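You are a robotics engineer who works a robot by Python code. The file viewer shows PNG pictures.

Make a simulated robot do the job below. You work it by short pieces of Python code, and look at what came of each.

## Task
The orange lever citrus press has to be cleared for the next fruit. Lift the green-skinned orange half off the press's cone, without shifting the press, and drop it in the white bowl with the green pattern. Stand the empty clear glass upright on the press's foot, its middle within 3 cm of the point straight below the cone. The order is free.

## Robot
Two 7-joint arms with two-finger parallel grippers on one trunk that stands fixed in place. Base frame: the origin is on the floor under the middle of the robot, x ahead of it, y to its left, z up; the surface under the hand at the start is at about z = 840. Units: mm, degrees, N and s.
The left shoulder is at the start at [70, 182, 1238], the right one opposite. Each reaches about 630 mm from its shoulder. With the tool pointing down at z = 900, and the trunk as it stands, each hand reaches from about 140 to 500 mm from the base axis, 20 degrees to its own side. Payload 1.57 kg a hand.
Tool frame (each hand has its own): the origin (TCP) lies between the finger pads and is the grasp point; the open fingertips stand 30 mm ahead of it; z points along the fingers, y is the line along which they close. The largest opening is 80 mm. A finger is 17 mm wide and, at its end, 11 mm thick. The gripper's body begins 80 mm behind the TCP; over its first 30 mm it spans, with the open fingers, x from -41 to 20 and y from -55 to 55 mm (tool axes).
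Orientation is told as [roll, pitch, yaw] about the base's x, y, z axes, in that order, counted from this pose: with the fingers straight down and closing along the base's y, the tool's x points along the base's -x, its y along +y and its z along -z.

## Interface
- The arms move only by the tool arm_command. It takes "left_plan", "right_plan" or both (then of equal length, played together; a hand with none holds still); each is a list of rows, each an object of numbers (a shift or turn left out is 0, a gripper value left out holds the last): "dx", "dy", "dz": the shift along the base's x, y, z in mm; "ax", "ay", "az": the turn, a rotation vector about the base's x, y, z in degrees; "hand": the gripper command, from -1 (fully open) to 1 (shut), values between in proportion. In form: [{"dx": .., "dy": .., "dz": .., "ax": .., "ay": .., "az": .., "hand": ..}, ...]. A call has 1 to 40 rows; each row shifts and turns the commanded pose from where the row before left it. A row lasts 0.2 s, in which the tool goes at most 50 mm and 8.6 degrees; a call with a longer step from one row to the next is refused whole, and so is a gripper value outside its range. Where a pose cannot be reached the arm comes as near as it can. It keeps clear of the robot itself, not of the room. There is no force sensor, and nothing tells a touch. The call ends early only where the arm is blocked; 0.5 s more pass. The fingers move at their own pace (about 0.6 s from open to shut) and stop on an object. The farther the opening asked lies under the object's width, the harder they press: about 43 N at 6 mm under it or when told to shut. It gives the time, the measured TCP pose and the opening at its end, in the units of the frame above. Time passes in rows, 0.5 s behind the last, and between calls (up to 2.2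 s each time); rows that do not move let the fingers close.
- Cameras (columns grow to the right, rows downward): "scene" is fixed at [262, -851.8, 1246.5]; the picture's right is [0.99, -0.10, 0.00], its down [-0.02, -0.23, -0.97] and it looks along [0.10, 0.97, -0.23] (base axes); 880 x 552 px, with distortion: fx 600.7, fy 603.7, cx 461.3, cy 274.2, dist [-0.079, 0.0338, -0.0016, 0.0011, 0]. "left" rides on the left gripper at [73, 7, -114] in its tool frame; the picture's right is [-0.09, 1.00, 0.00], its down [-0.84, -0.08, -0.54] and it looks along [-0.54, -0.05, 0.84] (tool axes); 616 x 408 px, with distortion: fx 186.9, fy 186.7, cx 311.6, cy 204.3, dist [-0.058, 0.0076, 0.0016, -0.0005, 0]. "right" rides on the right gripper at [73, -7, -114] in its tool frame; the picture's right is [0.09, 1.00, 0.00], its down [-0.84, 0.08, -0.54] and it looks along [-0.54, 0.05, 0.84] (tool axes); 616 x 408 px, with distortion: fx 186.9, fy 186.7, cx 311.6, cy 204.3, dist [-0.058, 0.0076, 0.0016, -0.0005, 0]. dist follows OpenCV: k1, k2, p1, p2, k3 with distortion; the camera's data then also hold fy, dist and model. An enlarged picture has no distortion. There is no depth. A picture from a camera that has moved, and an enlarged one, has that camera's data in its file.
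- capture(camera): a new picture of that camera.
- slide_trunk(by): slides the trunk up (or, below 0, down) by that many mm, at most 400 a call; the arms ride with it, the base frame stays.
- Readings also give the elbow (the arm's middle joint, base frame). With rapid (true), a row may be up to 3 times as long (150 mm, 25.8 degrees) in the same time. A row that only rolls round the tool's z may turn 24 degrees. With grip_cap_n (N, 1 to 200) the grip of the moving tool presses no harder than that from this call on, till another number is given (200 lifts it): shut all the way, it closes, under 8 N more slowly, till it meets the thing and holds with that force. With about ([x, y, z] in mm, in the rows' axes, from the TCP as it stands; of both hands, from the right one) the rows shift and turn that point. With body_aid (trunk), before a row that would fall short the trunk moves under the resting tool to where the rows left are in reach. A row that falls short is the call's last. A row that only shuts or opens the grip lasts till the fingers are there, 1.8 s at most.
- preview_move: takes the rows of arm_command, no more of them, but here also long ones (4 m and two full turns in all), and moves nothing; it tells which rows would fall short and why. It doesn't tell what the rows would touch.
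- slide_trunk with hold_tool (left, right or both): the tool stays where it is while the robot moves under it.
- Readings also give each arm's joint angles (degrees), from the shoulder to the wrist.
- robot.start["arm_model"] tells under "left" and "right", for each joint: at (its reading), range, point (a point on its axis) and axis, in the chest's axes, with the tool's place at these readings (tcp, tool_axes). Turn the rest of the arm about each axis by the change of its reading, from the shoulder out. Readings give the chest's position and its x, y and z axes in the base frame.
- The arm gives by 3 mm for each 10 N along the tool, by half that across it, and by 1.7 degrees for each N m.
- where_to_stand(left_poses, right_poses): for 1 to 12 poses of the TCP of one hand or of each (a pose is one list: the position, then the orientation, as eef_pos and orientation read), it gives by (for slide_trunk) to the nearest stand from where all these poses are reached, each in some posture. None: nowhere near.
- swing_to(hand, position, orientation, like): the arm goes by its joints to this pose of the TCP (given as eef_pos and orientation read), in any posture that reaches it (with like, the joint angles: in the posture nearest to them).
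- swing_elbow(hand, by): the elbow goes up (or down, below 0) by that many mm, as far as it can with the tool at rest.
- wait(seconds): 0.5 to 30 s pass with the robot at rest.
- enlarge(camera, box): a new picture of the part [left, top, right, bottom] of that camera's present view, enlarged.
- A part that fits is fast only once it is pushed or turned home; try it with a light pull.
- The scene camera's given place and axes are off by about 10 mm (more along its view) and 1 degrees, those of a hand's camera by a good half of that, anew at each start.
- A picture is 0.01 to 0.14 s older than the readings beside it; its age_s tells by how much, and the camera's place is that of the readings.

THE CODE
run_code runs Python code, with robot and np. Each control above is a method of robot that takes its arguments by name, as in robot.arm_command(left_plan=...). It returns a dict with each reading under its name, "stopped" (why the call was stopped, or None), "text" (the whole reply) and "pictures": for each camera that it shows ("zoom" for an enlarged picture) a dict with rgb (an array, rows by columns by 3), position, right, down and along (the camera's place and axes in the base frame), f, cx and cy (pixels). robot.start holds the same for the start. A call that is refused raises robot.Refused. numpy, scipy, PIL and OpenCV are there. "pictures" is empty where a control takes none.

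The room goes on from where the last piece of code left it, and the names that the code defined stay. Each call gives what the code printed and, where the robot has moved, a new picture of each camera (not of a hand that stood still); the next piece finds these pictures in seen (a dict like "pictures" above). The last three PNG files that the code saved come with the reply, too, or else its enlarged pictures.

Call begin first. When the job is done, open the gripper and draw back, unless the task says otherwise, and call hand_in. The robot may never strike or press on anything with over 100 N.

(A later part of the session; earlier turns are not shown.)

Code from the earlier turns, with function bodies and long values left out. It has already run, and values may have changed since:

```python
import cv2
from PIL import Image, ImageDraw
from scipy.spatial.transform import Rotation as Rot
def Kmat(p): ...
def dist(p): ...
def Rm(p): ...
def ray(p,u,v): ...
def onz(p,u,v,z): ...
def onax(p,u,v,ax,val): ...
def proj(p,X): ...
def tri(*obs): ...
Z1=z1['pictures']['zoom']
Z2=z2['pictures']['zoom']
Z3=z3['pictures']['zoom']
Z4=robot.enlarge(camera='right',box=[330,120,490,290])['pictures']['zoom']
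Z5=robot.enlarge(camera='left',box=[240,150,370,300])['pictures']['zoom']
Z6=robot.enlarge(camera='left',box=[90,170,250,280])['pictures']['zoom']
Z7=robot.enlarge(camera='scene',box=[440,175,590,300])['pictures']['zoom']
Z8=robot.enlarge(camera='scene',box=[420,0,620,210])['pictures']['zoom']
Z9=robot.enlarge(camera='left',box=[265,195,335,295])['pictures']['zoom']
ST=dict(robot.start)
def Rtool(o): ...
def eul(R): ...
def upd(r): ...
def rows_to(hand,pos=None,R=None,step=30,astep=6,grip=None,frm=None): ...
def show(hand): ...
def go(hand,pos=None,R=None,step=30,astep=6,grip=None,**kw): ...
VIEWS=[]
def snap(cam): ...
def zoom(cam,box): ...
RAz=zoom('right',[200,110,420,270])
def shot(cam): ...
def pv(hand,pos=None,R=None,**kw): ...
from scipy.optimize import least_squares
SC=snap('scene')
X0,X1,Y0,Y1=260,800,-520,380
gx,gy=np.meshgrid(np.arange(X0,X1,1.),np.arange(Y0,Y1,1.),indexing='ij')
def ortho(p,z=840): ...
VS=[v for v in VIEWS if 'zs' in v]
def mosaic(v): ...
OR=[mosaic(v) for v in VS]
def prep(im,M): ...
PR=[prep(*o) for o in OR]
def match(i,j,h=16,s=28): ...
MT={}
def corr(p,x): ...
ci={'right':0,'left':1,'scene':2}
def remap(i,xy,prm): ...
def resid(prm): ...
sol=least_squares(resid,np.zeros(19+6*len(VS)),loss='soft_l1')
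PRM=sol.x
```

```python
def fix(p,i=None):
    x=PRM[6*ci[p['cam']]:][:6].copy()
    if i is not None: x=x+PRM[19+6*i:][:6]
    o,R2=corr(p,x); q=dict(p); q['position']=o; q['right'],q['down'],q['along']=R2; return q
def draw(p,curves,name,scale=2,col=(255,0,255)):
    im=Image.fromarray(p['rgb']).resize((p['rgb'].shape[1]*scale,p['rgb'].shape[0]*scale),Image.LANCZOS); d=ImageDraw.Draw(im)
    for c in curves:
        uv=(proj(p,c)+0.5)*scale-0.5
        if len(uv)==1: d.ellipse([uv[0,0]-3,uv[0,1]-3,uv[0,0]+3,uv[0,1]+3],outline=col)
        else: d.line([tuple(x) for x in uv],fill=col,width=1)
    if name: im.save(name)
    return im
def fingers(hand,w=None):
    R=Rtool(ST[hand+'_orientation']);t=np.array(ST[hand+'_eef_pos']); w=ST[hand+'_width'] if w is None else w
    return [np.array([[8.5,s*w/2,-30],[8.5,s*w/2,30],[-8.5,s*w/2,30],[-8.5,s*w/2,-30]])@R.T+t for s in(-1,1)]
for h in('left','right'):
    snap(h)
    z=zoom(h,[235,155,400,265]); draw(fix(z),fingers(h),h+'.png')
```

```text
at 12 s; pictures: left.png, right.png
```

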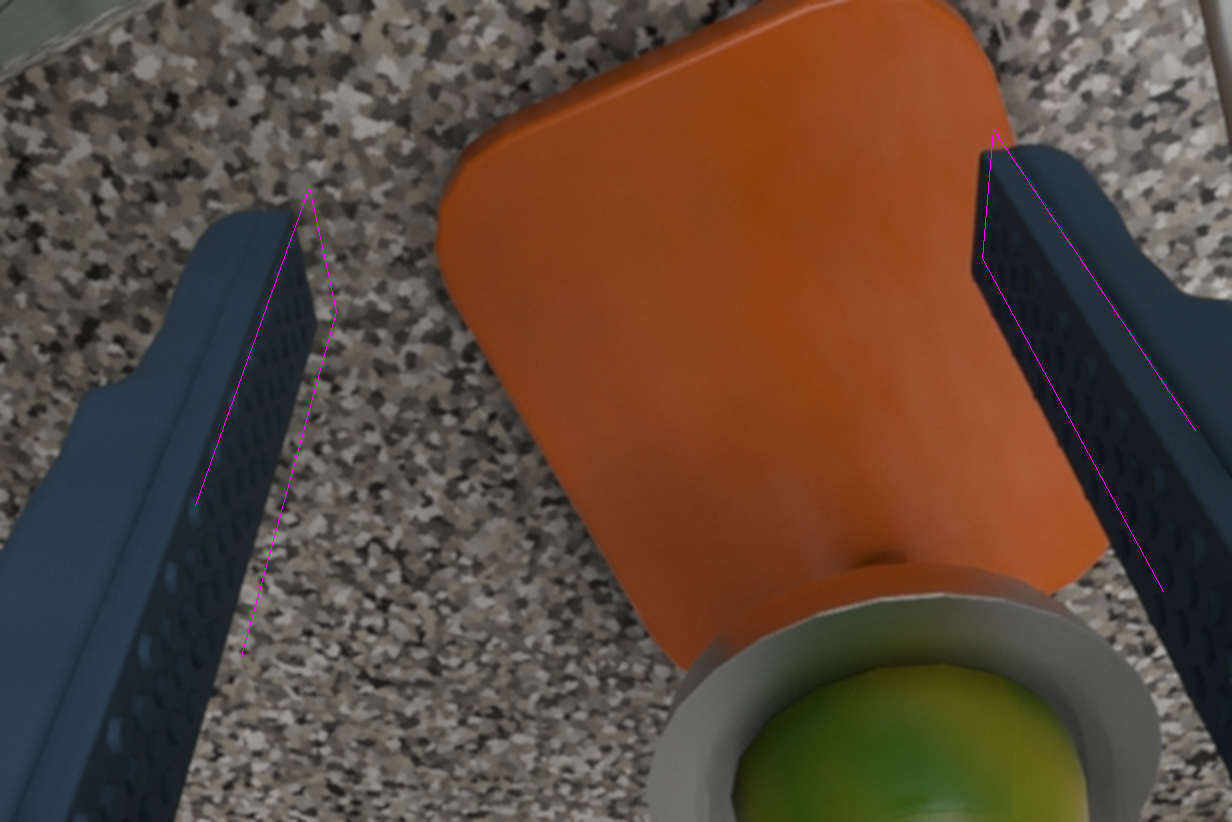

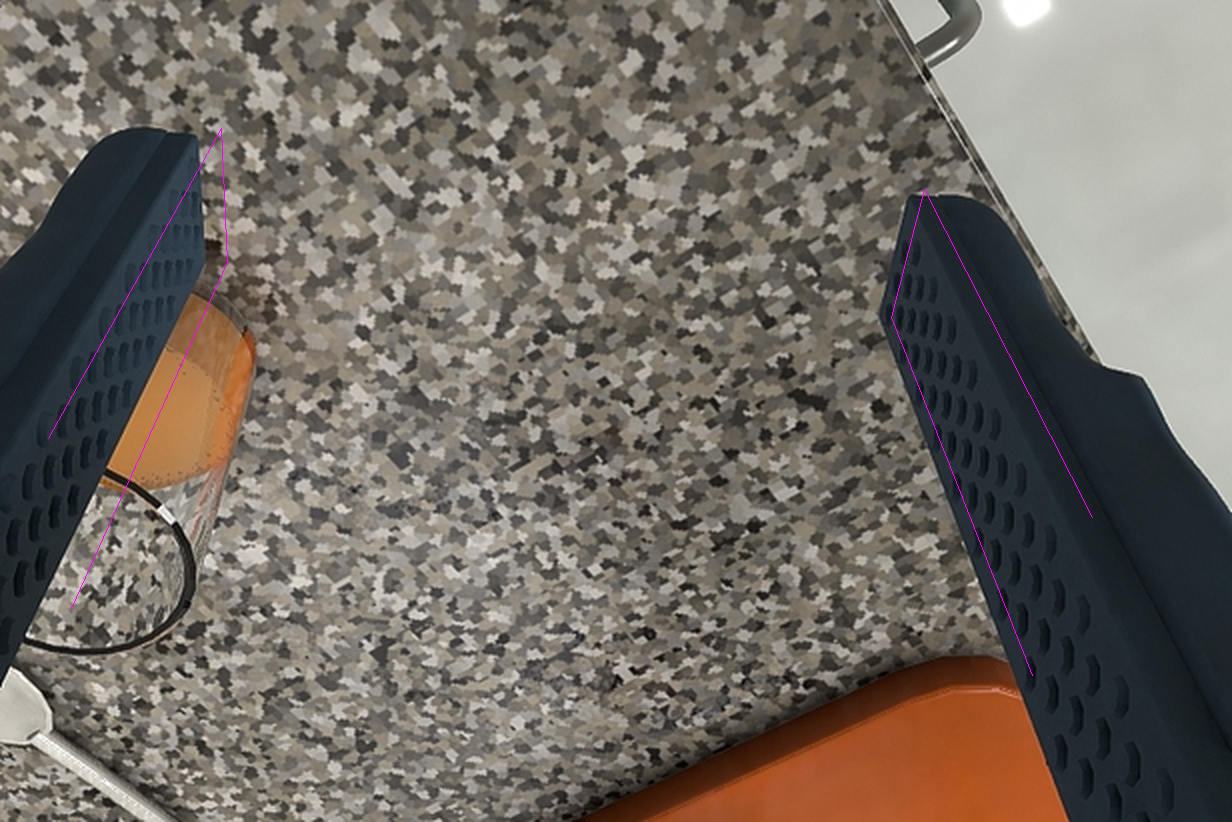

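```python
FC=[]
for h,uv in(('left',[(292,208),(317,325),(980,150),(971,272)]),('right',[(197,133),(205,263),(910,193),(880,318)])):
    z=zoom(h,[235,155,400,265]); f=fingers(h)
    FC.append((z,np.array([f[0][1],f[0][2],f[1][1],f[1][2]]),(np.array(uv)+.5)/2-.5))
def resid2(prm):
    r=[resid(prm)]
    for z,P,uv in FC:
        o,R2=corr(z,prm[6*ci[z['cam']]:][:6]); c=(P-o)@R2.T
        r.append(((c[:,:2]/c[:,2:]*z['f']+[z['cx'],z['cy']])-uv).ravel()/5)
    return np.concatenate(r)
sol=least_squares(resid2,PRM,loss='soft_l1'); PRM=sol.x
print(PRM[:18].reshape(3,6),840+PRM[18]); print(PRM[19:].reshape(-1,6)); print(resid2(PRM)[-16:]*5)
ZC=840+PRM[18]
fZ1,fZ2,fZ3,fZ4,fZ5,fZ6,fZ7,fZ8,fZ9=[fix(dict(z,cam=c)) for z,c in zip([Z1,Z2,Z3,Z4,Z5,Z6,Z7,Z8,Z9],['scene','scene','right','right','left','left','scene','scene','left'])]
fRAz=fix(RAz,0)
def fitcircle(obs,x0):
    def r(x):
        out=[]
        for p,pts in obs:
            for u,v in pts:
                o,d=ray(p,u,v); P=o+d*(x[2]-o[2])/d[2]; rad=P[:2]-x[:2]; n=np.linalg.norm(rad)
                Q=np.r_[x[:2]+rad/n*x[3],x[2]]; tng=np.r_[-rad[1],rad[0],0]/n
                nn=np.cross(d,tng); nn/=np.linalg.norm(nn); out.append((Q-P)@nn)
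        return np.array(out)
    s=least_squares(r,np.array(x0,float)); print('fit',s.x,'rms',np.sqrt(np.mean(s.fun**2))); return s.x
def circ(x,y,z,r): 
    a=np.linspace(0,2*np.pi,61); return np.c_[x+r*np.cos(a),y+r*np.sin(a),np.full(61,z)]
GL=fitcircle([(fRAz,[(216,239),(311,239),(263,199),(263,278)]),(fZ2,[(161,270),(313,277),(228,236),(245,311)]),(fZ3,[(239,125),(305,142),(262,104),(283,161)]),(fZ6,[(214,156),(303,178),(248,133),(272,198)])],[438,-287,930,32])
FU=fitcircle([(fZ7,[(234,381),(509,382),(372,408),(280,358)]),(fZ9,[(221,115),(399,125),(310,54),(268,184)])],[445,184,1015,55])
print('disc',tri((fZ7,374,105),(fZ9,300,275)))
for nm,(u,v) in dict(top=(371,286),tip=(372,492),orL=(280,372),orR=(463,372),discL=(257,133),discR=(491,133)).items():
    print(nm,onax(fZ7,u,v,1,FU[1]))
draw(fZ7,[circ(*FU)],'a.png')
draw(fZ2,[circ(*GL),circ(GL[0],GL[1],ZC,GL[3]-3)],'b.png')
draw(fRAz,[circ(*GL),circ(GL[0],GL[1],ZC,GL[3]-3)],'c.png')
```

```text
[[  4.22  -0.39   2.54   0.49  -0.08   0.02]
 [-10.8   -2.28  -3.95  -0.04   0.4    0.01]
 [  0.46  -1.37  16.64  -0.11   0.59   0.43]] 839.3978686531616
[[-0.85  0.96 -0.25  0.02 -0.03 -0.  ]
 [ 0.44  0.44  0.06 -0.05 -0.    0.03]
 [ 0.11 -0.58 -0.34  0.01 -0.07 -0.05]
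 [ 0.5  -0.96  0.1  -0.02  0.06  0.02]
 [-0.43  0.42  0.57  0.01 -0.    0.03]
 [-0.32  0.1  -0.19  0.06 -0.05 -0.09]
 [-0.39 -0.42  0.04 -0.02  0.06  0.04]
 [ 0.   -0.01  0.02 -0.    0.01  0.01]]
[ 1.29 -2.47  2.3   0.62  0.03 -2.16 -0.56  1.3   3.24 -1.41  2.75  1.23
  1.28 -0.17  0.21  1.6 ]
fit [ 438.14 -282.73  929.07   34.46] rms 0.9215087964553067
fit [ 449.67  179.16 1018.77   54.81] rms 0.255020134635329
disc (array([ 450.54,  179.18, 1128.79]), [1.4, 1.4])
top [ 449.15  179.16 1056.09]
tip [450.41 179.16 971.64]
orL [ 412.79  179.16 1022.33]
orR [ 486.93  179.16 1020.1 ]
discL [ 403.57  179.16 1117.65]
discR [ 496.36  179.16 1115.86]
at 12 s; pictures: a.png, b.png, c.png
```

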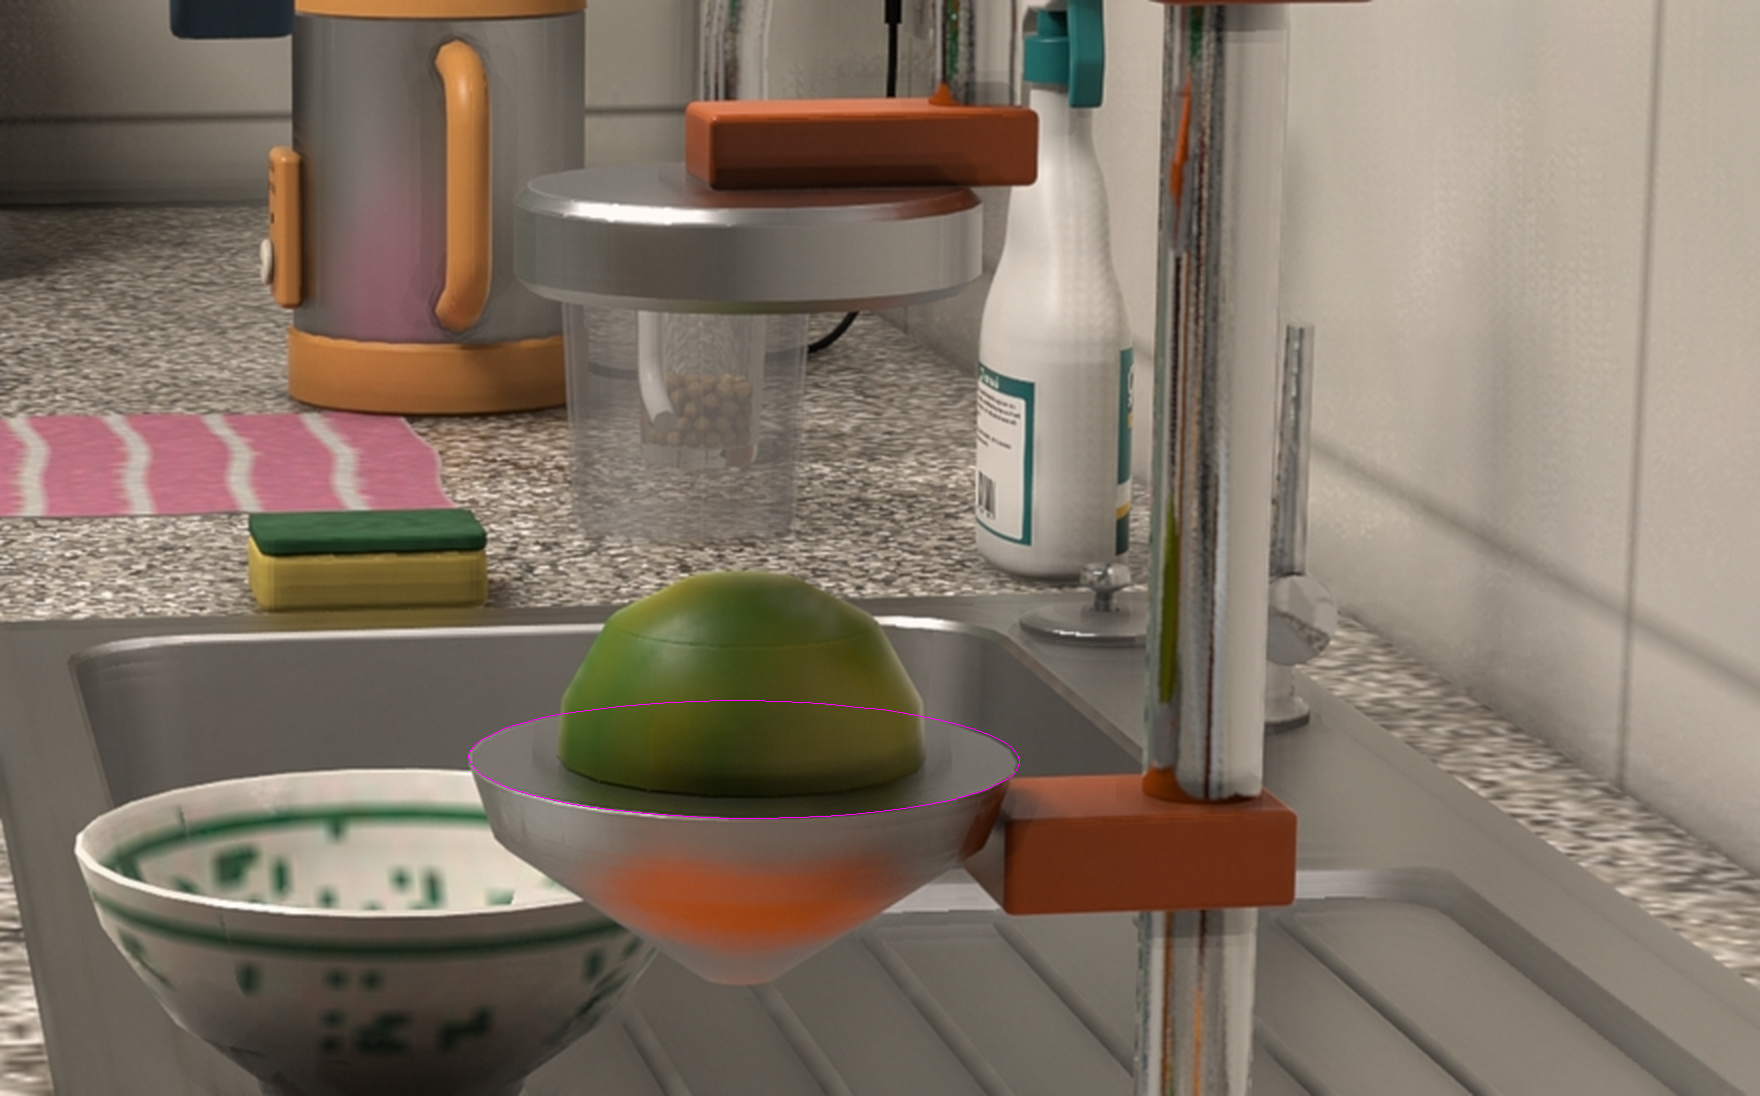

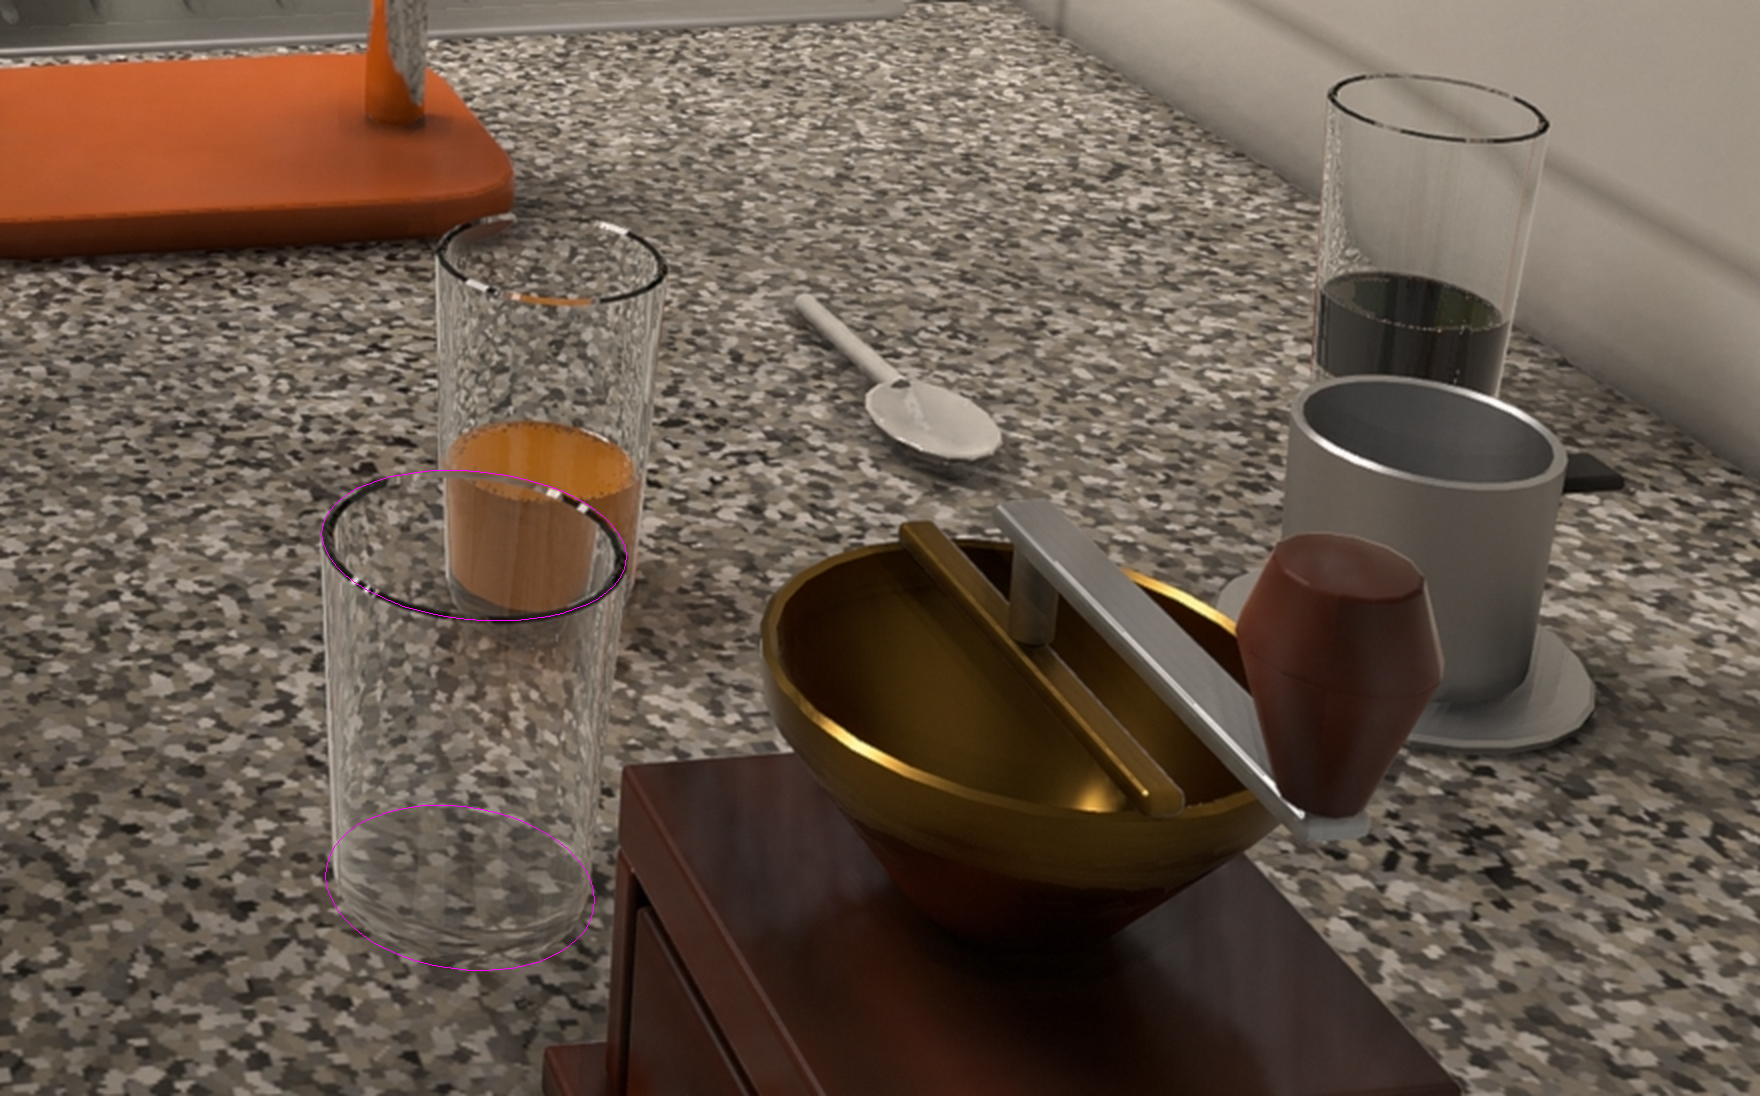

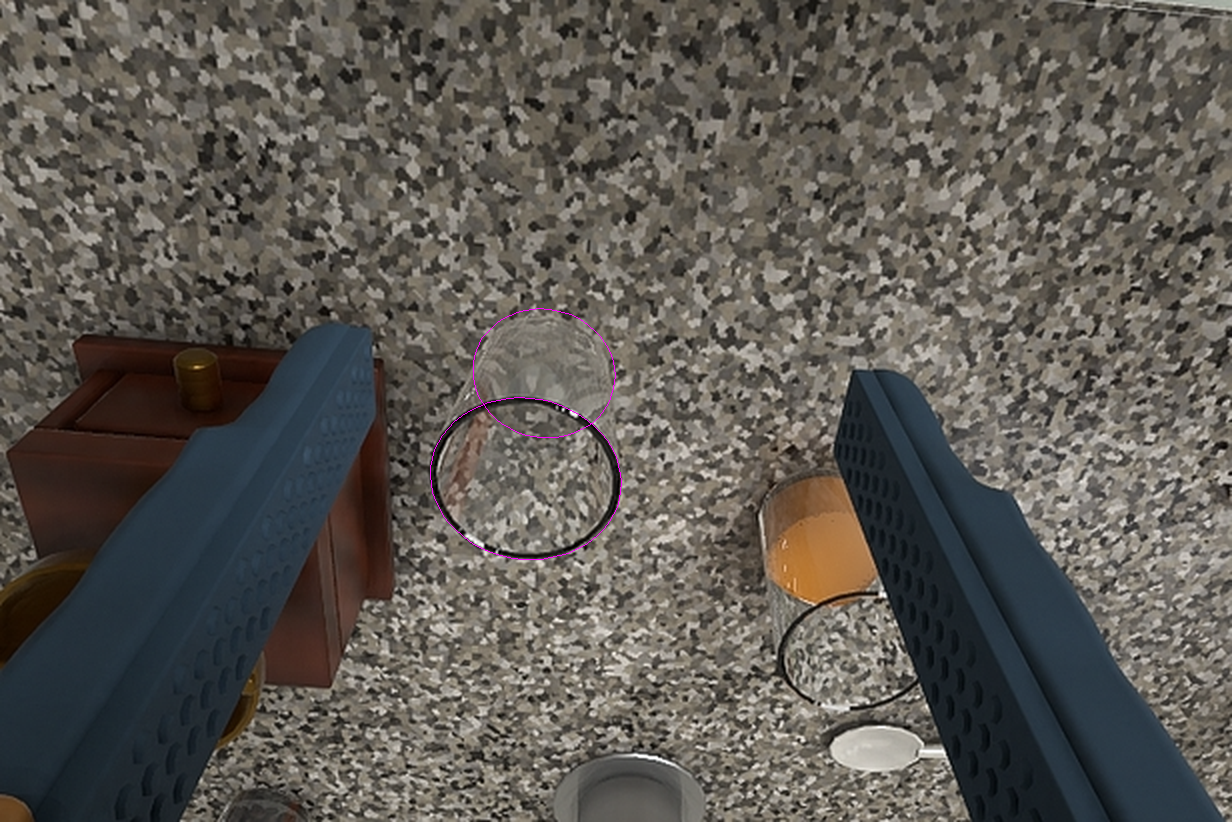

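```python
AM=robot.start['arm_model']
def fk(hand,q,chest=None):
    m=AM[hand]; chest=np.array(ST['chest position'] if chest is None else chest,float)
    R=np.eye(3);t=np.zeros(3);pts=[]
    for i in range(7):
        a=np.array(m['axis'][i]);a=a/np.linalg.norm(a);p=np.array(m['point'][i]); pts.append(R@p+t+chest)
        Ri=Rot.from_rotvec(a*(q[i]-m['at'][i]),degrees=True).as_matrix()
        t=t+R@(p-Ri@p);R=R@Ri
    return R@np.array(m['tcp'])+t+chest,R@np.array(m['tool_axes']).T,np.array(pts)
for h in('left','right'):
    p,R,pts=fk(h,ST[h+'_joint angles']); print(p,eul(R),pts[3],ST[h+'_eef_pos'],ST[h+'_orientation'],ST[h+'_elbow'])
def ik(hand,pos,R,q0,chest=None,wc=0.02,wq=0.0):
    rg=np.array(AM[hand]['range']);mid=rg.mean(1);hw=(rg[:,1]-rg[:,0])/2
    def r(q):
        p,Rq,_=fk(hand,q,chest)
        return np.r_[p-pos,3*Rot.from_matrix(Rq@R.T).as_rotvec(degrees=True),wc*30*((q-mid)/hw)**3,wq*(q-q0)]
    s=least_squares(r,np.clip(q0,rg[:,0]+1,rg[:,1]-1),bounds=(rg[:,0],rg[:,1]),max_nfev=80)
    return s.x,np.linalg.norm(s.fun[:6])
def side(pitch,yaw): return Rtool([0,-90+pitch,yaw])
def sols(hand,pos,R,chest=None,n=14):
    rg=np.array(AM[hand]['range']);rs=np.random.RandomState(0);out=[]
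    for k in range(n):
        q,e=ik(hand,np.array(pos,float),R,rs.uniform(rg[:,0],rg[:,1])*0.8,chest)
        if e<1 and all(np.abs(q-o).max()>15 for o in out): out.append(q)
    for q in out: print('  ',np.round(q),'elbow',np.round(fk(hand,q,chest)[2][3]),'wrist',np.round(fk(hand,q,chest)[2][5]))
    return out
for ch in (1234,1150):
  print('chest',ch)
  for nm,h,p,R in [('orange','left',[445,179,1031],side(5,0)),('orange pre','left',[360,179,1031],side(5,0)),('bowl','left',[413,582,930],side(55,40)),('glass','right',[438,-283,900],side(25,0)),('place','right',[450,179,920],side(25,50))]:
    print(nm); sols(h,p,R,[2,0,ch],n=8)
print('post',tri((fZ2,197,57),(fix(VS[2]['zs'][2],2),532,310)))
Image.fromarray(VS[5]['zs'][1]['rgb']).save('a.png');Image.fromarray(VS[6]['zs'][1]['rgb']).save('b.png')
```

```text
[ 277.36  187.09 1099.67] [  0.49  -0.3  -19.74] [ 152.96  338.65 1361.49] [279.7, 188.2, 1099.6] [0.3, -0.1, -19.7] [153.8, 338.0, 1361.1]
[ 314.42 -199.63 1080.39] [-0.54 -0.22 49.7 ] [ 192.3  -361.51 1272.68] [315.4, -197.4, 1081.1] [-0.4, 0.0, 49.5] [194.3, -361.0, 1271.6]
chest 1234
orange
   [-13.  19. -13. 120. -36. -28.  50.] elbow [  46.  246. 1026.] wrist [ 236.  179. 1049.]
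   [ 39.  56. -86. 120. -47. -70. 107.] elbow [ 158.  350. 1126.] wrist [ 236.  179. 1049.]
   [-14.   7.  -5. 120. -18. -22.  23.] elbow [  37.  207. 1018.] wrist [ 236.  179. 1049.]
orange pre
   [-39.   8.  -5. 135. -38. -14.  41.] elbow [ -49.  210. 1052.] wrist [ 151.  179. 1049.]
   [ 11.  62. -76. 135. -64. -76. 103.] elbow [  98.  363. 1116.] wrist [ 151.  179. 1049.]
   [-40.   2.  -2. 135. -15. -11.  16.] elbow [ -52.  189. 1051.] wrist [ 151.  179. 1049.]
bowl
glass
   [-10.  41. -16.  94. -21. -17.  63.] elbow [  63. -321. 1063.] wrist [ 248. -283.  989.]
   [ 21.  62. -70.  94. -47. -36. 121.] elbow [ 120. -366. 1123.] wrist [ 248. -283.  989.]
   [ -12.   28.   -2.   94. -164.   16. -168.] elbow [  51. -285. 1040.] wrist [ 248. -283.  989.]
   [-12.  29.  -3.  94.  13. -16.  16.] elbow [  52. -288. 1041.] wrist [ 248. -283.  989.]
   [ -3.  -4.  31.  94.  47. -39. -57.] elbow [  76. -178. 1014.] wrist [ 248. -283.  989.]
place
   [  28.  -22.  -34.   45. -148.   18.  145.] elbow [ 179.  -91. 1067.] wrist [ 328.   33. 1009.]
   [  37.  -14.  -62.   45. -164.   12. -168.] elbow [ 203. -113. 1074.] wrist [ 328.   33. 1009.]
   [ 45. -11. -81.  45.  -7. -11.  56.] elbow [ 220. -120. 1087.] wrist [ 328.   33. 1009.]
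chest 1150
orange
   [  1.  33. -19. 138. -20. -54.  47.] elbow [ 93. 295. 964.] wrist [ 236.  179. 1049.]
   [ 41.  62. -71. 138. -27. -72.  89.] elbow [ 155.  364. 1065.] wrist [ 236.  179. 1049.]
orange pre
bowl
   [ 51.  59. -13.  37.  44. -62.   1.] elbow [ 173.  366. 1094.] wrist [ 321.  505. 1102.]
   [ 85.  35. 103.  37. 106.  52. 139.] elbow [ 236.  323. 1132.] wrist [ 321.  504. 1102.]
   [  74.   69.  -81.   37.  -95.   48. -171.] elbow [ 165.  377. 1128.] wrist [ 321.  505. 1102.]
   [ 50.  52.  10.  37.  25. -66.  -6.] elbow [ 185.  356. 1084.] wrist [ 321.  505. 1102.]
   [ 67.  36.  64.  37. -30. -65. -29.] elbow [ 224.  327. 1095.] wrist [ 321.  505. 1102.]
glass
   [ -9.  63. -20. 116.  -9. -34.  72.] elbow [  74. -374. 1041.] wrist [ 248. -283.  989.]
   [ 22.  76. -60. 116. -23. -39. 101.] elbow [ 107. -391. 1087.] wrist [ 248. -283.  989.]
   [ -15.   38.    3.  116. -164.   36. -156.] elbow [  48. -318.  977.] wrist [ 248. -283.  989.]
   [-14.  29.   8. 116.  22. -39.   9.] elbow [  47. -292.  960.] wrist [ 248. -283.  989.]
   [ -4.   0.  28. 116.  32. -55. -31.] elbow [  74. -195.  931.] wrist [ 248. -283.  989.]
place
   [  39.   -8.  -58.   72. -164.   36. -166.] elbow [ 214. -134.  992.] wrist [ 328.   33. 1009.]
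   [ 54.  -2. -80.  73.  13. -32.  45.] elbow [ 248. -153. 1026.] wrist [ 328.   33. 1009.]
post (array([546.36, 177.69, 863.05]), [4.7, 4.7])
at 12 s; pictures: a.png, b.png
```

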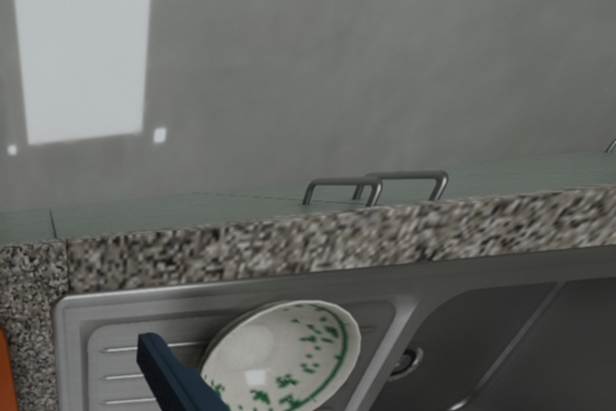

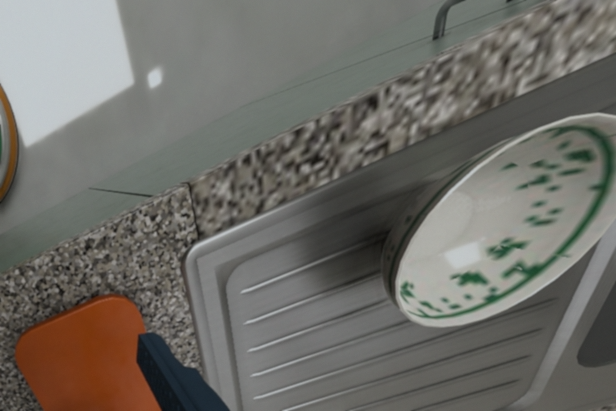

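```python
B5=fix(VS[5]['zs'][1],5);B6=fix(VS[6]['zs'][1],6)
BO=fitcircle([(fZ7,[(38,425),(210,385),(190,457)]),(B5,[(360,340),(300,300),(330,393)]),(B6,[(394,285),(440,326),(590,113),(560,268)])],[413,582,910,80])
draw(B6,[circ(*BO)],'a.png')
# foot outline
def rrect(x0,x1,y0,y1,z,r=35):
    P=[]
    for (cx,cy,a0) in((x1-r,y1-r,0),(x0+r,y1-r,90),(x0+r,y0+r,180),(x1-r,y0+r,270)):
        for a in np.radians(np.linspace(a0,a0+90,8)): P.append([cx+r*np.cos(a),cy+r*np.sin(a),z])
    return np.array(P+[P[0]])
FZ=fix(zoom('scene',[425,310,595,400]),7)
draw(FZ,[rrect(341,572,98,260,859),rrect(341,572,98,260,ZC),[[FU[0],FU[1],859]]],'b.png')
draw(fZ4,[rrect(341,572,98,260,859),rrect(341,572,98,260,ZC),[[FU[0],FU[1],859]]],'c.png')
```

```text
fit [421.93 578.03 909.78  86.24] rms 0.9278173535413505
at 12 s; pictures: a.png, b.png, c.png
```

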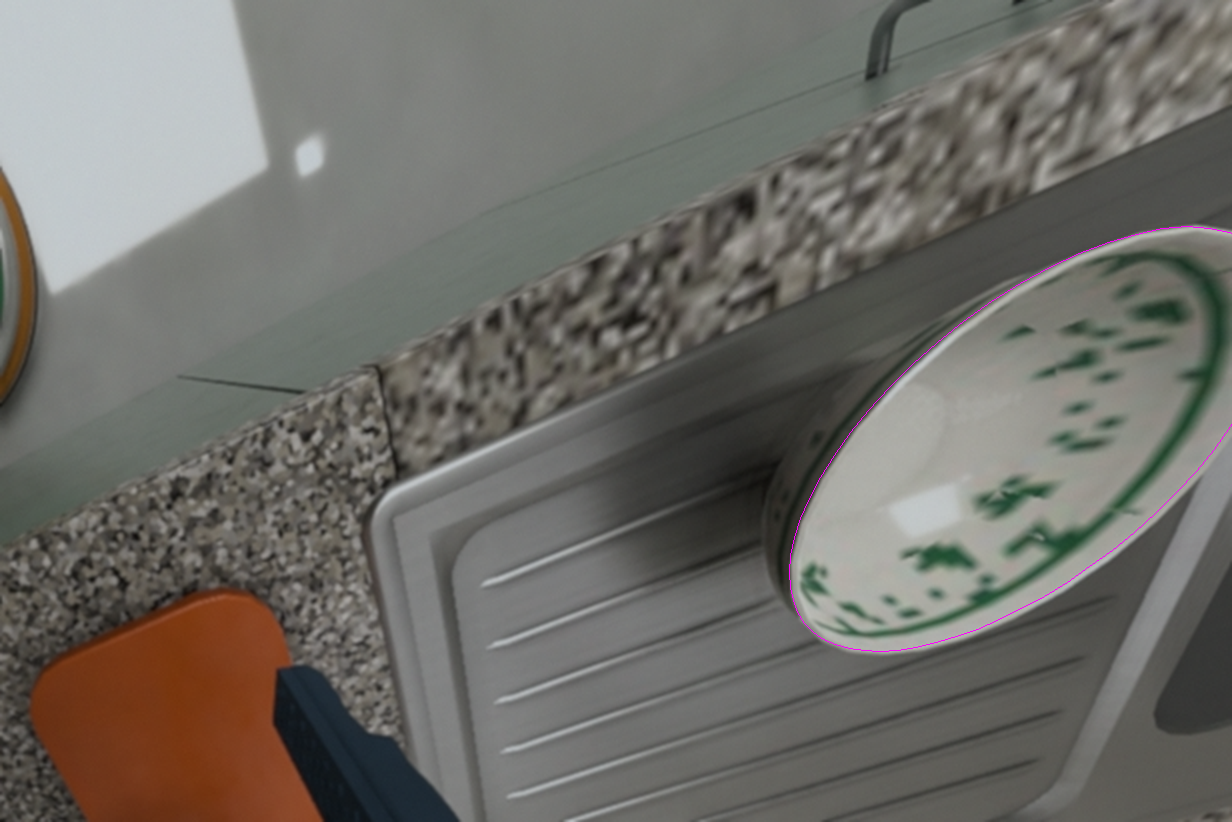

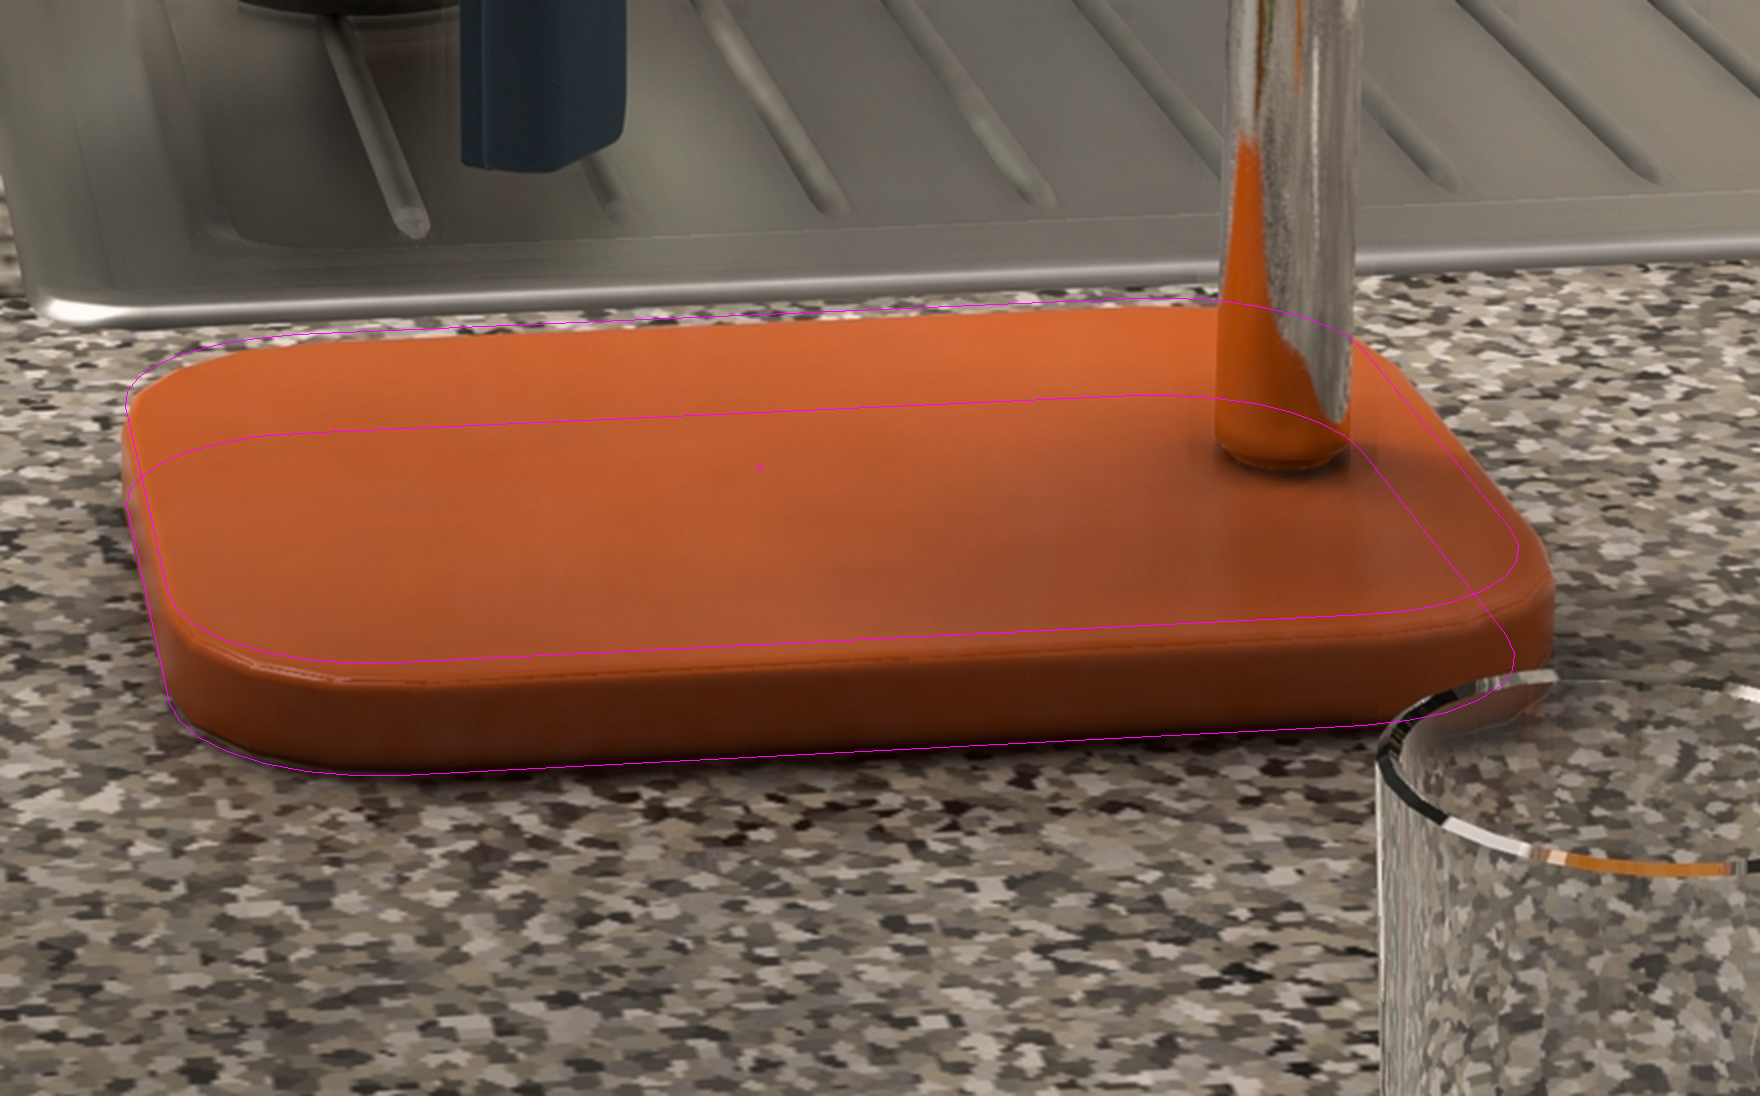

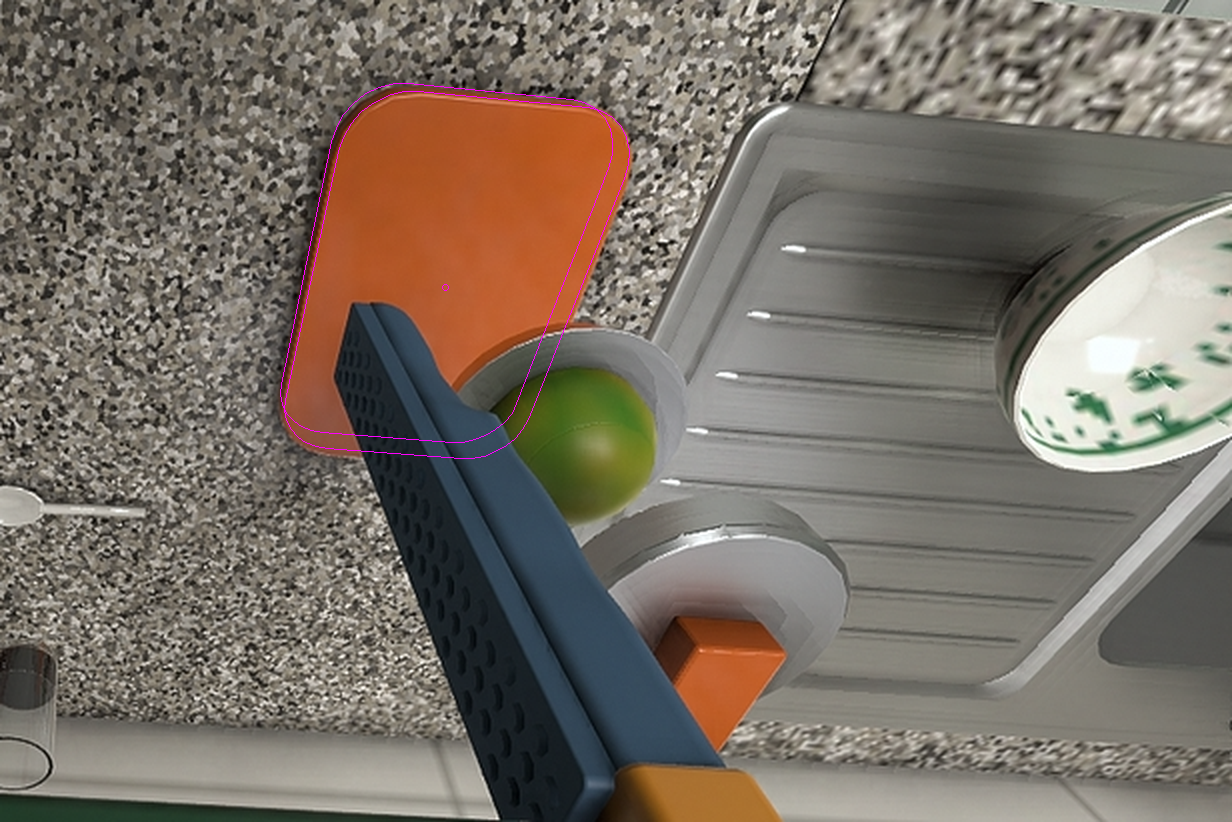

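```python
np.set_printoptions(precision=1,suppress=True)
def up(pitch,yaw): return side(pitch,yaw)@np.diag([-1.,-1,1])
print(up(5,0),eul(up(5,0)))
for nm,h,p,R in [('orange','left',[440,179,1031],up(5,0)),('orange-20','left',[440,183,1031],up(5,-20)),('pre-20','left',[350,215,1031],up(5,-20)),('stage','left',[340,380,1100],up(10,0)),('bowl','left',[418,570,930],up(40,40))]:
    print(nm); sols(h,p,R,[2,0,1234 if nm!='bowl' else 1130],n=10)
```

```text
[[ 0.1  0.   1. ]
 [ 0.  -1.   0. ]
 [ 1.   0.  -0.1]] [  0.  85. 180.]
orange
   [  -6.   37.  -30.  121.  -49.  -42. -103.] elbow [  71.  303. 1052.] wrist [ 231.  179. 1049.]
   [ 21.  54. -66. 121. 131.  63.  99.] elbow [ 129.  346. 1103.] wrist [ 231.  179. 1049.]
   [ -3.  41. -34. 121. 130.  45.  81.] elbow [  79.  313. 1060.] wrist [ 231.  179. 1049.]
   [  6.  48. -47. 121. -50. -54. -89.] elbow [ 102.  333. 1079.] wrist [ 231.  179. 1049.]
   [ -15.  -14.    9.  121. -152.   24.  -39.] elbow [  36.  131. 1023.] wrist [ 231.  179. 1049.]
orange-20
   [ -2.  59. -32. 115. -67. -21. -64.] elbow [  84.  362. 1112.] wrist [ 243.  255. 1049.]
   [ 35.  70. -80. 115. -69. -39. -48.] elbow [ 127.  379. 1159.] wrist [ 243.  255. 1049.]
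   [ -5.  57. -28. 115. 115.  18. 112.] elbow [  78.  358. 1105.] wrist [ 243.  255. 1049.]
   [ 10.  66. -49. 115. -69. -29. -56.] elbow [ 102.  373. 1133.] wrist [ 243.  255. 1049.]
   [ -14.   20.    6.  115. -112.   23.  -46.] elbow [  42.  258. 1031.] wrist [ 243.  255. 1049.]
pre-20
   [-37.  12.  25. 127. -82.  34. -74.] elbow [ -42.  234. 1053.] wrist [ 153.  287. 1049.]
   [  1.  87. -66. 127. -88. -53. -37.] elbow [  79.  398. 1202.] wrist [ 153.  287. 1049.]
   [ -0.  87. -65. 127.  92.  53. 143.] elbow [  79.  398. 1202.] wrist [ 153.  287. 1049.]
   [-52.  69.  -2. 127. -98. -33. -35.] elbow [  20.  384. 1167.] wrist [ 153.  287. 1049.]
stage
   [ -22.   16.   61.  126. -100.   57.  -38.] elbow [   2.  259. 1040.] wrist [ 133.  380. 1136.]
   [ 40. 119. -94. 126.  95.  44. 170.] elbow [  12.  382. 1299.] wrist [ 133.  380. 1137.]
   [-31.  20.  58. 126.  83. -47. 143.] elbow [ -21.  275. 1058.] wrist [ 133.  380. 1137.]
   [ -52.  141.  -54.  126.  119.  103. -172.] elbow [ 201.  333. 1322.] wrist [ 133.  380. 1137.]
   [ 14. 120. -79. 126. -80. -57.  -8.] elbow [  52.  381. 1322.] wrist [ 133.  380. 1136.]
bowl
   [  34.   82.  -43.   70. -126.   37.   44.] elbow [ 109.  395. 1102.] wrist [ 295.  467. 1065.]
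   [ 68.  17.  83.  70. -27. -61. 126.] elbow [ 258.  267. 1057.] wrist [ 295.  467. 1065.]
   [  31.   81.  -39.   70.   53.  -38. -137.] elbow [ 108.  395. 1100.] wrist [ 295.  467. 1065.]
   [  13.   66.    3.   70.   42.  -51. -153.] elbow [ 112.  381. 1050.] wrist [ 295.  467. 1065.]
   [  50.   84.  -63.   70. -124.   35.   47.] elbow [ 110.  395. 1110.] wrist [ 295.  467. 1065.]
   [ -46.  109.    5.   70. -118.   17.   71.] elbow [ 137.  387. 1164.] wrist [ 295.  467. 1065.]
at 12 s; pictures: none, as the robot has not moved
```

```python
if pv('left',[270,340,1130],Rtool([0,0,-5])): go('left',[270,340,1130],Rtool([0,0,-5]))
def simswing(hand,q1,n=11):
    q0=np.array(ST[hand+'_joint angles'])
    for s in np.linspace(0,1,n):
        p,R,pts=fk(hand,q0+(q1-q0)*s); print(round(s,1),'tip',np.round(p+30*R[:,2]),'cam',np.round(p+R@[95,0,-130]),'wrist',np.round(pts[5]),'elb',np.round(pts[3]))
PS,RS=np.array([370,380,1100.]),up(15,0)
q1,e=ik('left',PS,RS,np.array([5,80,-45,118,-70,-35,-60.]),wq=0.05); print(q1,e)
simswing('left',q1)
```

```text
every row is in reach
left [ 267.6  343.9 1130. ] [-0.8  0.2 -5.2] w 80.0 j [   3.3   94.    22.1  110.6  -75.8  111.9 -160.9] elb [  89.6  397.8 1256.1] chest [2.5, 1.1, 1235.1] stopped None
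[ 15.4 119.2 -69.1 124.7 -72.2 -42.7 -10.4] 0.14439322389703654
0.0 tip [ 267.  341. 1101.] cam [ 172.  351. 1261.] wrist [ 267.  344. 1341.] elb [  89.  399. 1260.]
0.1 tip [ 301.  320. 1081.] cam [ 191.  316. 1232.] wrist [ 276.  339. 1319.] elb [  90.  398. 1267.]
0.2 tip [ 330.  302. 1064.] cam [ 213.  283. 1207.] wrist [ 281.  336. 1296.] elb [  89.  397. 1273.]
0.3 tip [ 355.  288. 1050.] cam [ 237.  256. 1190.] wrist [ 281.  337. 1273.] elb [  87.  396. 1280.]
0.4 tip [ 376.  279. 1041.] cam [ 261.  238. 1181.] wrist [ 277.  339. 1250.] elb [  85.  395. 1286.]
0.5 tip [ 394.  277. 1036.] cam [ 285.  232. 1179.] wrist [ 268.  344. 1228.] elb [  82.  394. 1292.]
0.6 tip [ 407.  283. 1036.] cam [ 304.  239. 1185.] wrist [ 255.  351. 1208.] elb [  78.  392. 1298.]
0.7 tip [ 415.  296. 1041.] cam [ 315.  261. 1194.] wrist [ 238.  359. 1191.] elb [  73.  390. 1304.]
0.8 tip [ 418.  318. 1053.] cam [ 315.  295. 1206.] wrist [ 217.  366. 1175.] elb [  67.  388. 1310.]
0.9 tip [ 413.  347. 1070.] cam [ 299.  337. 1217.] wrist [ 194.  374. 1163.] elb [  61.  386. 1316.]
1.0 tip [ 399.  380. 1092.] cam [ 269.  380. 1225.] wrist [ 167.  380. 1154.] elb [  54.  383. 1323.]
at 14 s; pictures: scene, left
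```

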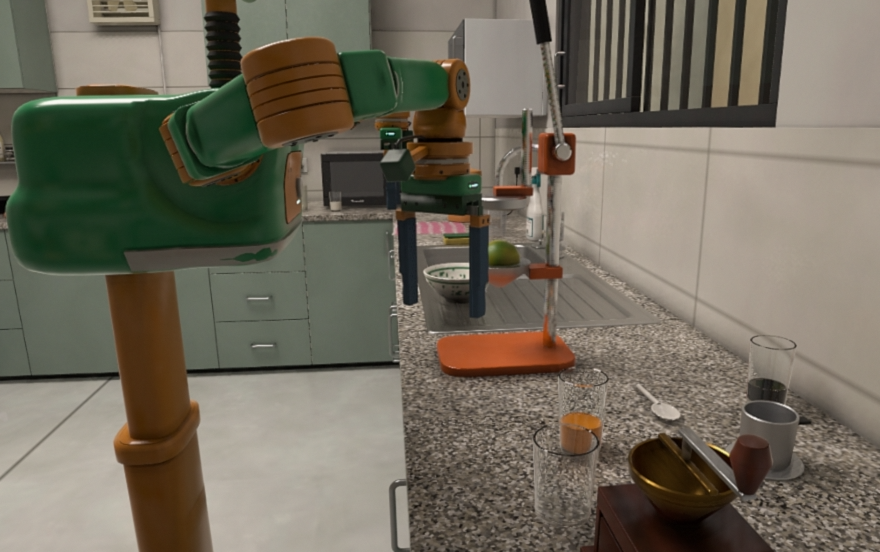

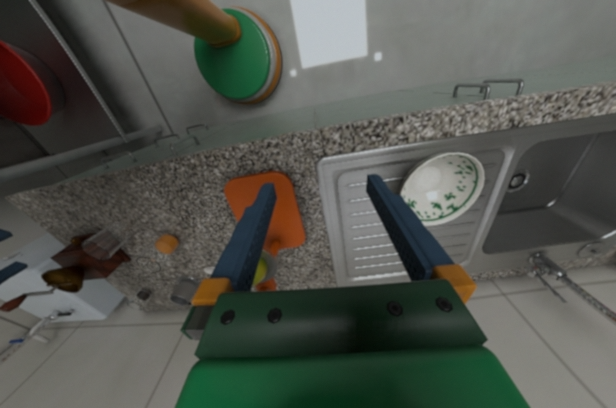

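```python
q0=np.array(ST['left_joint angles'])
qa=q0.copy(); qa[:]=[5,85,25,100,-70,75,-140]
for P_,R_,qq in [([370,520,1100.],up(15,25),[0,70,-20,112,-70,-35,-60.]),([340,500,1050.],up(15,10),[-15,70,-10,112,-70,-35,-60.])]:
    q1,e=ik('left',np.array(P_),R_,np.array(qq),wq=0.05); print(q1,e); simswing('left',q1)
```

```text
[ 11.5 115.  -64.1 105.8 -49.1 -39.2 -13. ] 0.12110468971146617
0.0 tip [ 267.  341. 1101.] cam [ 172.  351. 1261.] wrist [ 267.  344. 1341.] elb [  89.  399. 1260.]
0.1 tip [ 300.  316. 1083.] cam [ 192.  317. 1235.] wrist [ 278.  345. 1320.] elb [  90.  398. 1265.]
0.2 tip [ 330.  295. 1068.] cam [ 217.  285. 1215.] wrist [ 284.  349. 1298.] elb [  89.  398. 1270.]
0.3 tip [ 359.  284. 1057.] cam [ 247.  261. 1204.] wrist [ 287.  355. 1275.] elb [  89.  397. 1275.]
0.4 tip [ 387.  284. 1049.] cam [ 281.  251. 1199.] wrist [ 285.  363. 1252.] elb [  87.  396. 1280.]
0.5 tip [ 411.  298. 1045.] cam [ 315.  258. 1199.] wrist [ 279.  373. 1230.] elb [  85.  395. 1285.]
0.6 tip [ 431.  326. 1044.] cam [ 342.  284. 1201.] wrist [ 268.  384. 1210.] elb [  82.  394. 1289.]
0.7 tip [ 442.  367. 1046.] cam [ 355.  326. 1206.] wrist [ 253.  396. 1192.] elb [  78.  393. 1294.]
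0.8 tip [ 441.  418. 1054.] cam [ 350.  378. 1211.] wrist [ 235.  409. 1176.] elb [  74.  392. 1299.]
0.9 tip [ 426.  475. 1069.] cam [ 324.  431. 1218.] wrist [ 212.  422. 1164.] elb [  70.  390. 1305.]
1.0 tip [ 396.  532. 1092.] cam [ 279.  477. 1225.] wrist [ 186.  434. 1154.] elb [  65.  388. 1310.]
[-17.1 110.8 -62.   93.9 -76.8 -61.5  13.9] 0.17894539395007972
0.0 tip [ 267.  341. 1101.] cam [ 172.  351. 1261.] wrist [ 267.  344. 1341.] elb [  89.  399. 1260.]
0.1 tip [ 307.  325. 1072.] cam [ 199.  316. 1224.] wrist [ 282.  350. 1310.] elb [  91.  399. 1263.]
0.2 tip [ 343.  317. 1045.] cam [ 233.  287. 1192.] wrist [ 291.  358. 1276.] elb [  93.  398. 1265.]
0.3 tip [ 374.  320. 1021.] cam [ 271.  270. 1168.] wrist [ 293.  367. 1242.] elb [  94.  398. 1267.]
0.4 tip [ 398.  335. 1001.] cam [ 307.  271. 1150.] wrist [ 288.  378. 1209.] elb [  95.  397. 1270.]
0.5 tip [414. 358. 985.] cam [ 334.  289. 1139.] wrist [ 275.  391. 1178.] elb [  96.  397. 1272.]
0.6 tip [422. 389. 978.] cam [ 348.  322. 1135.] wrist [ 257.  405. 1152.] elb [  96.  396. 1275.]
0.7 tip [420. 423. 979.] cam [ 343.  363. 1137.] wrist [ 233.  420. 1130.] elb [  97.  396. 1278.]
0.8 tip [409. 457. 990.] cam [ 322.  406. 1146.] wrist [ 205.  435. 1114.] elb [  97.  395. 1281.]
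0.9 tip [ 392.  485. 1011.] cam [ 286.  447. 1159.] wrist [ 174.  450. 1106.] elb [  97.  394. 1285.]
1.0 tip [ 369.  505. 1042.] cam [ 241.  482. 1175.] wrist [ 140.  465. 1104.] elb [  97.  393. 1289.]
at 14 s; pictures: none, as the robot has not moved
```

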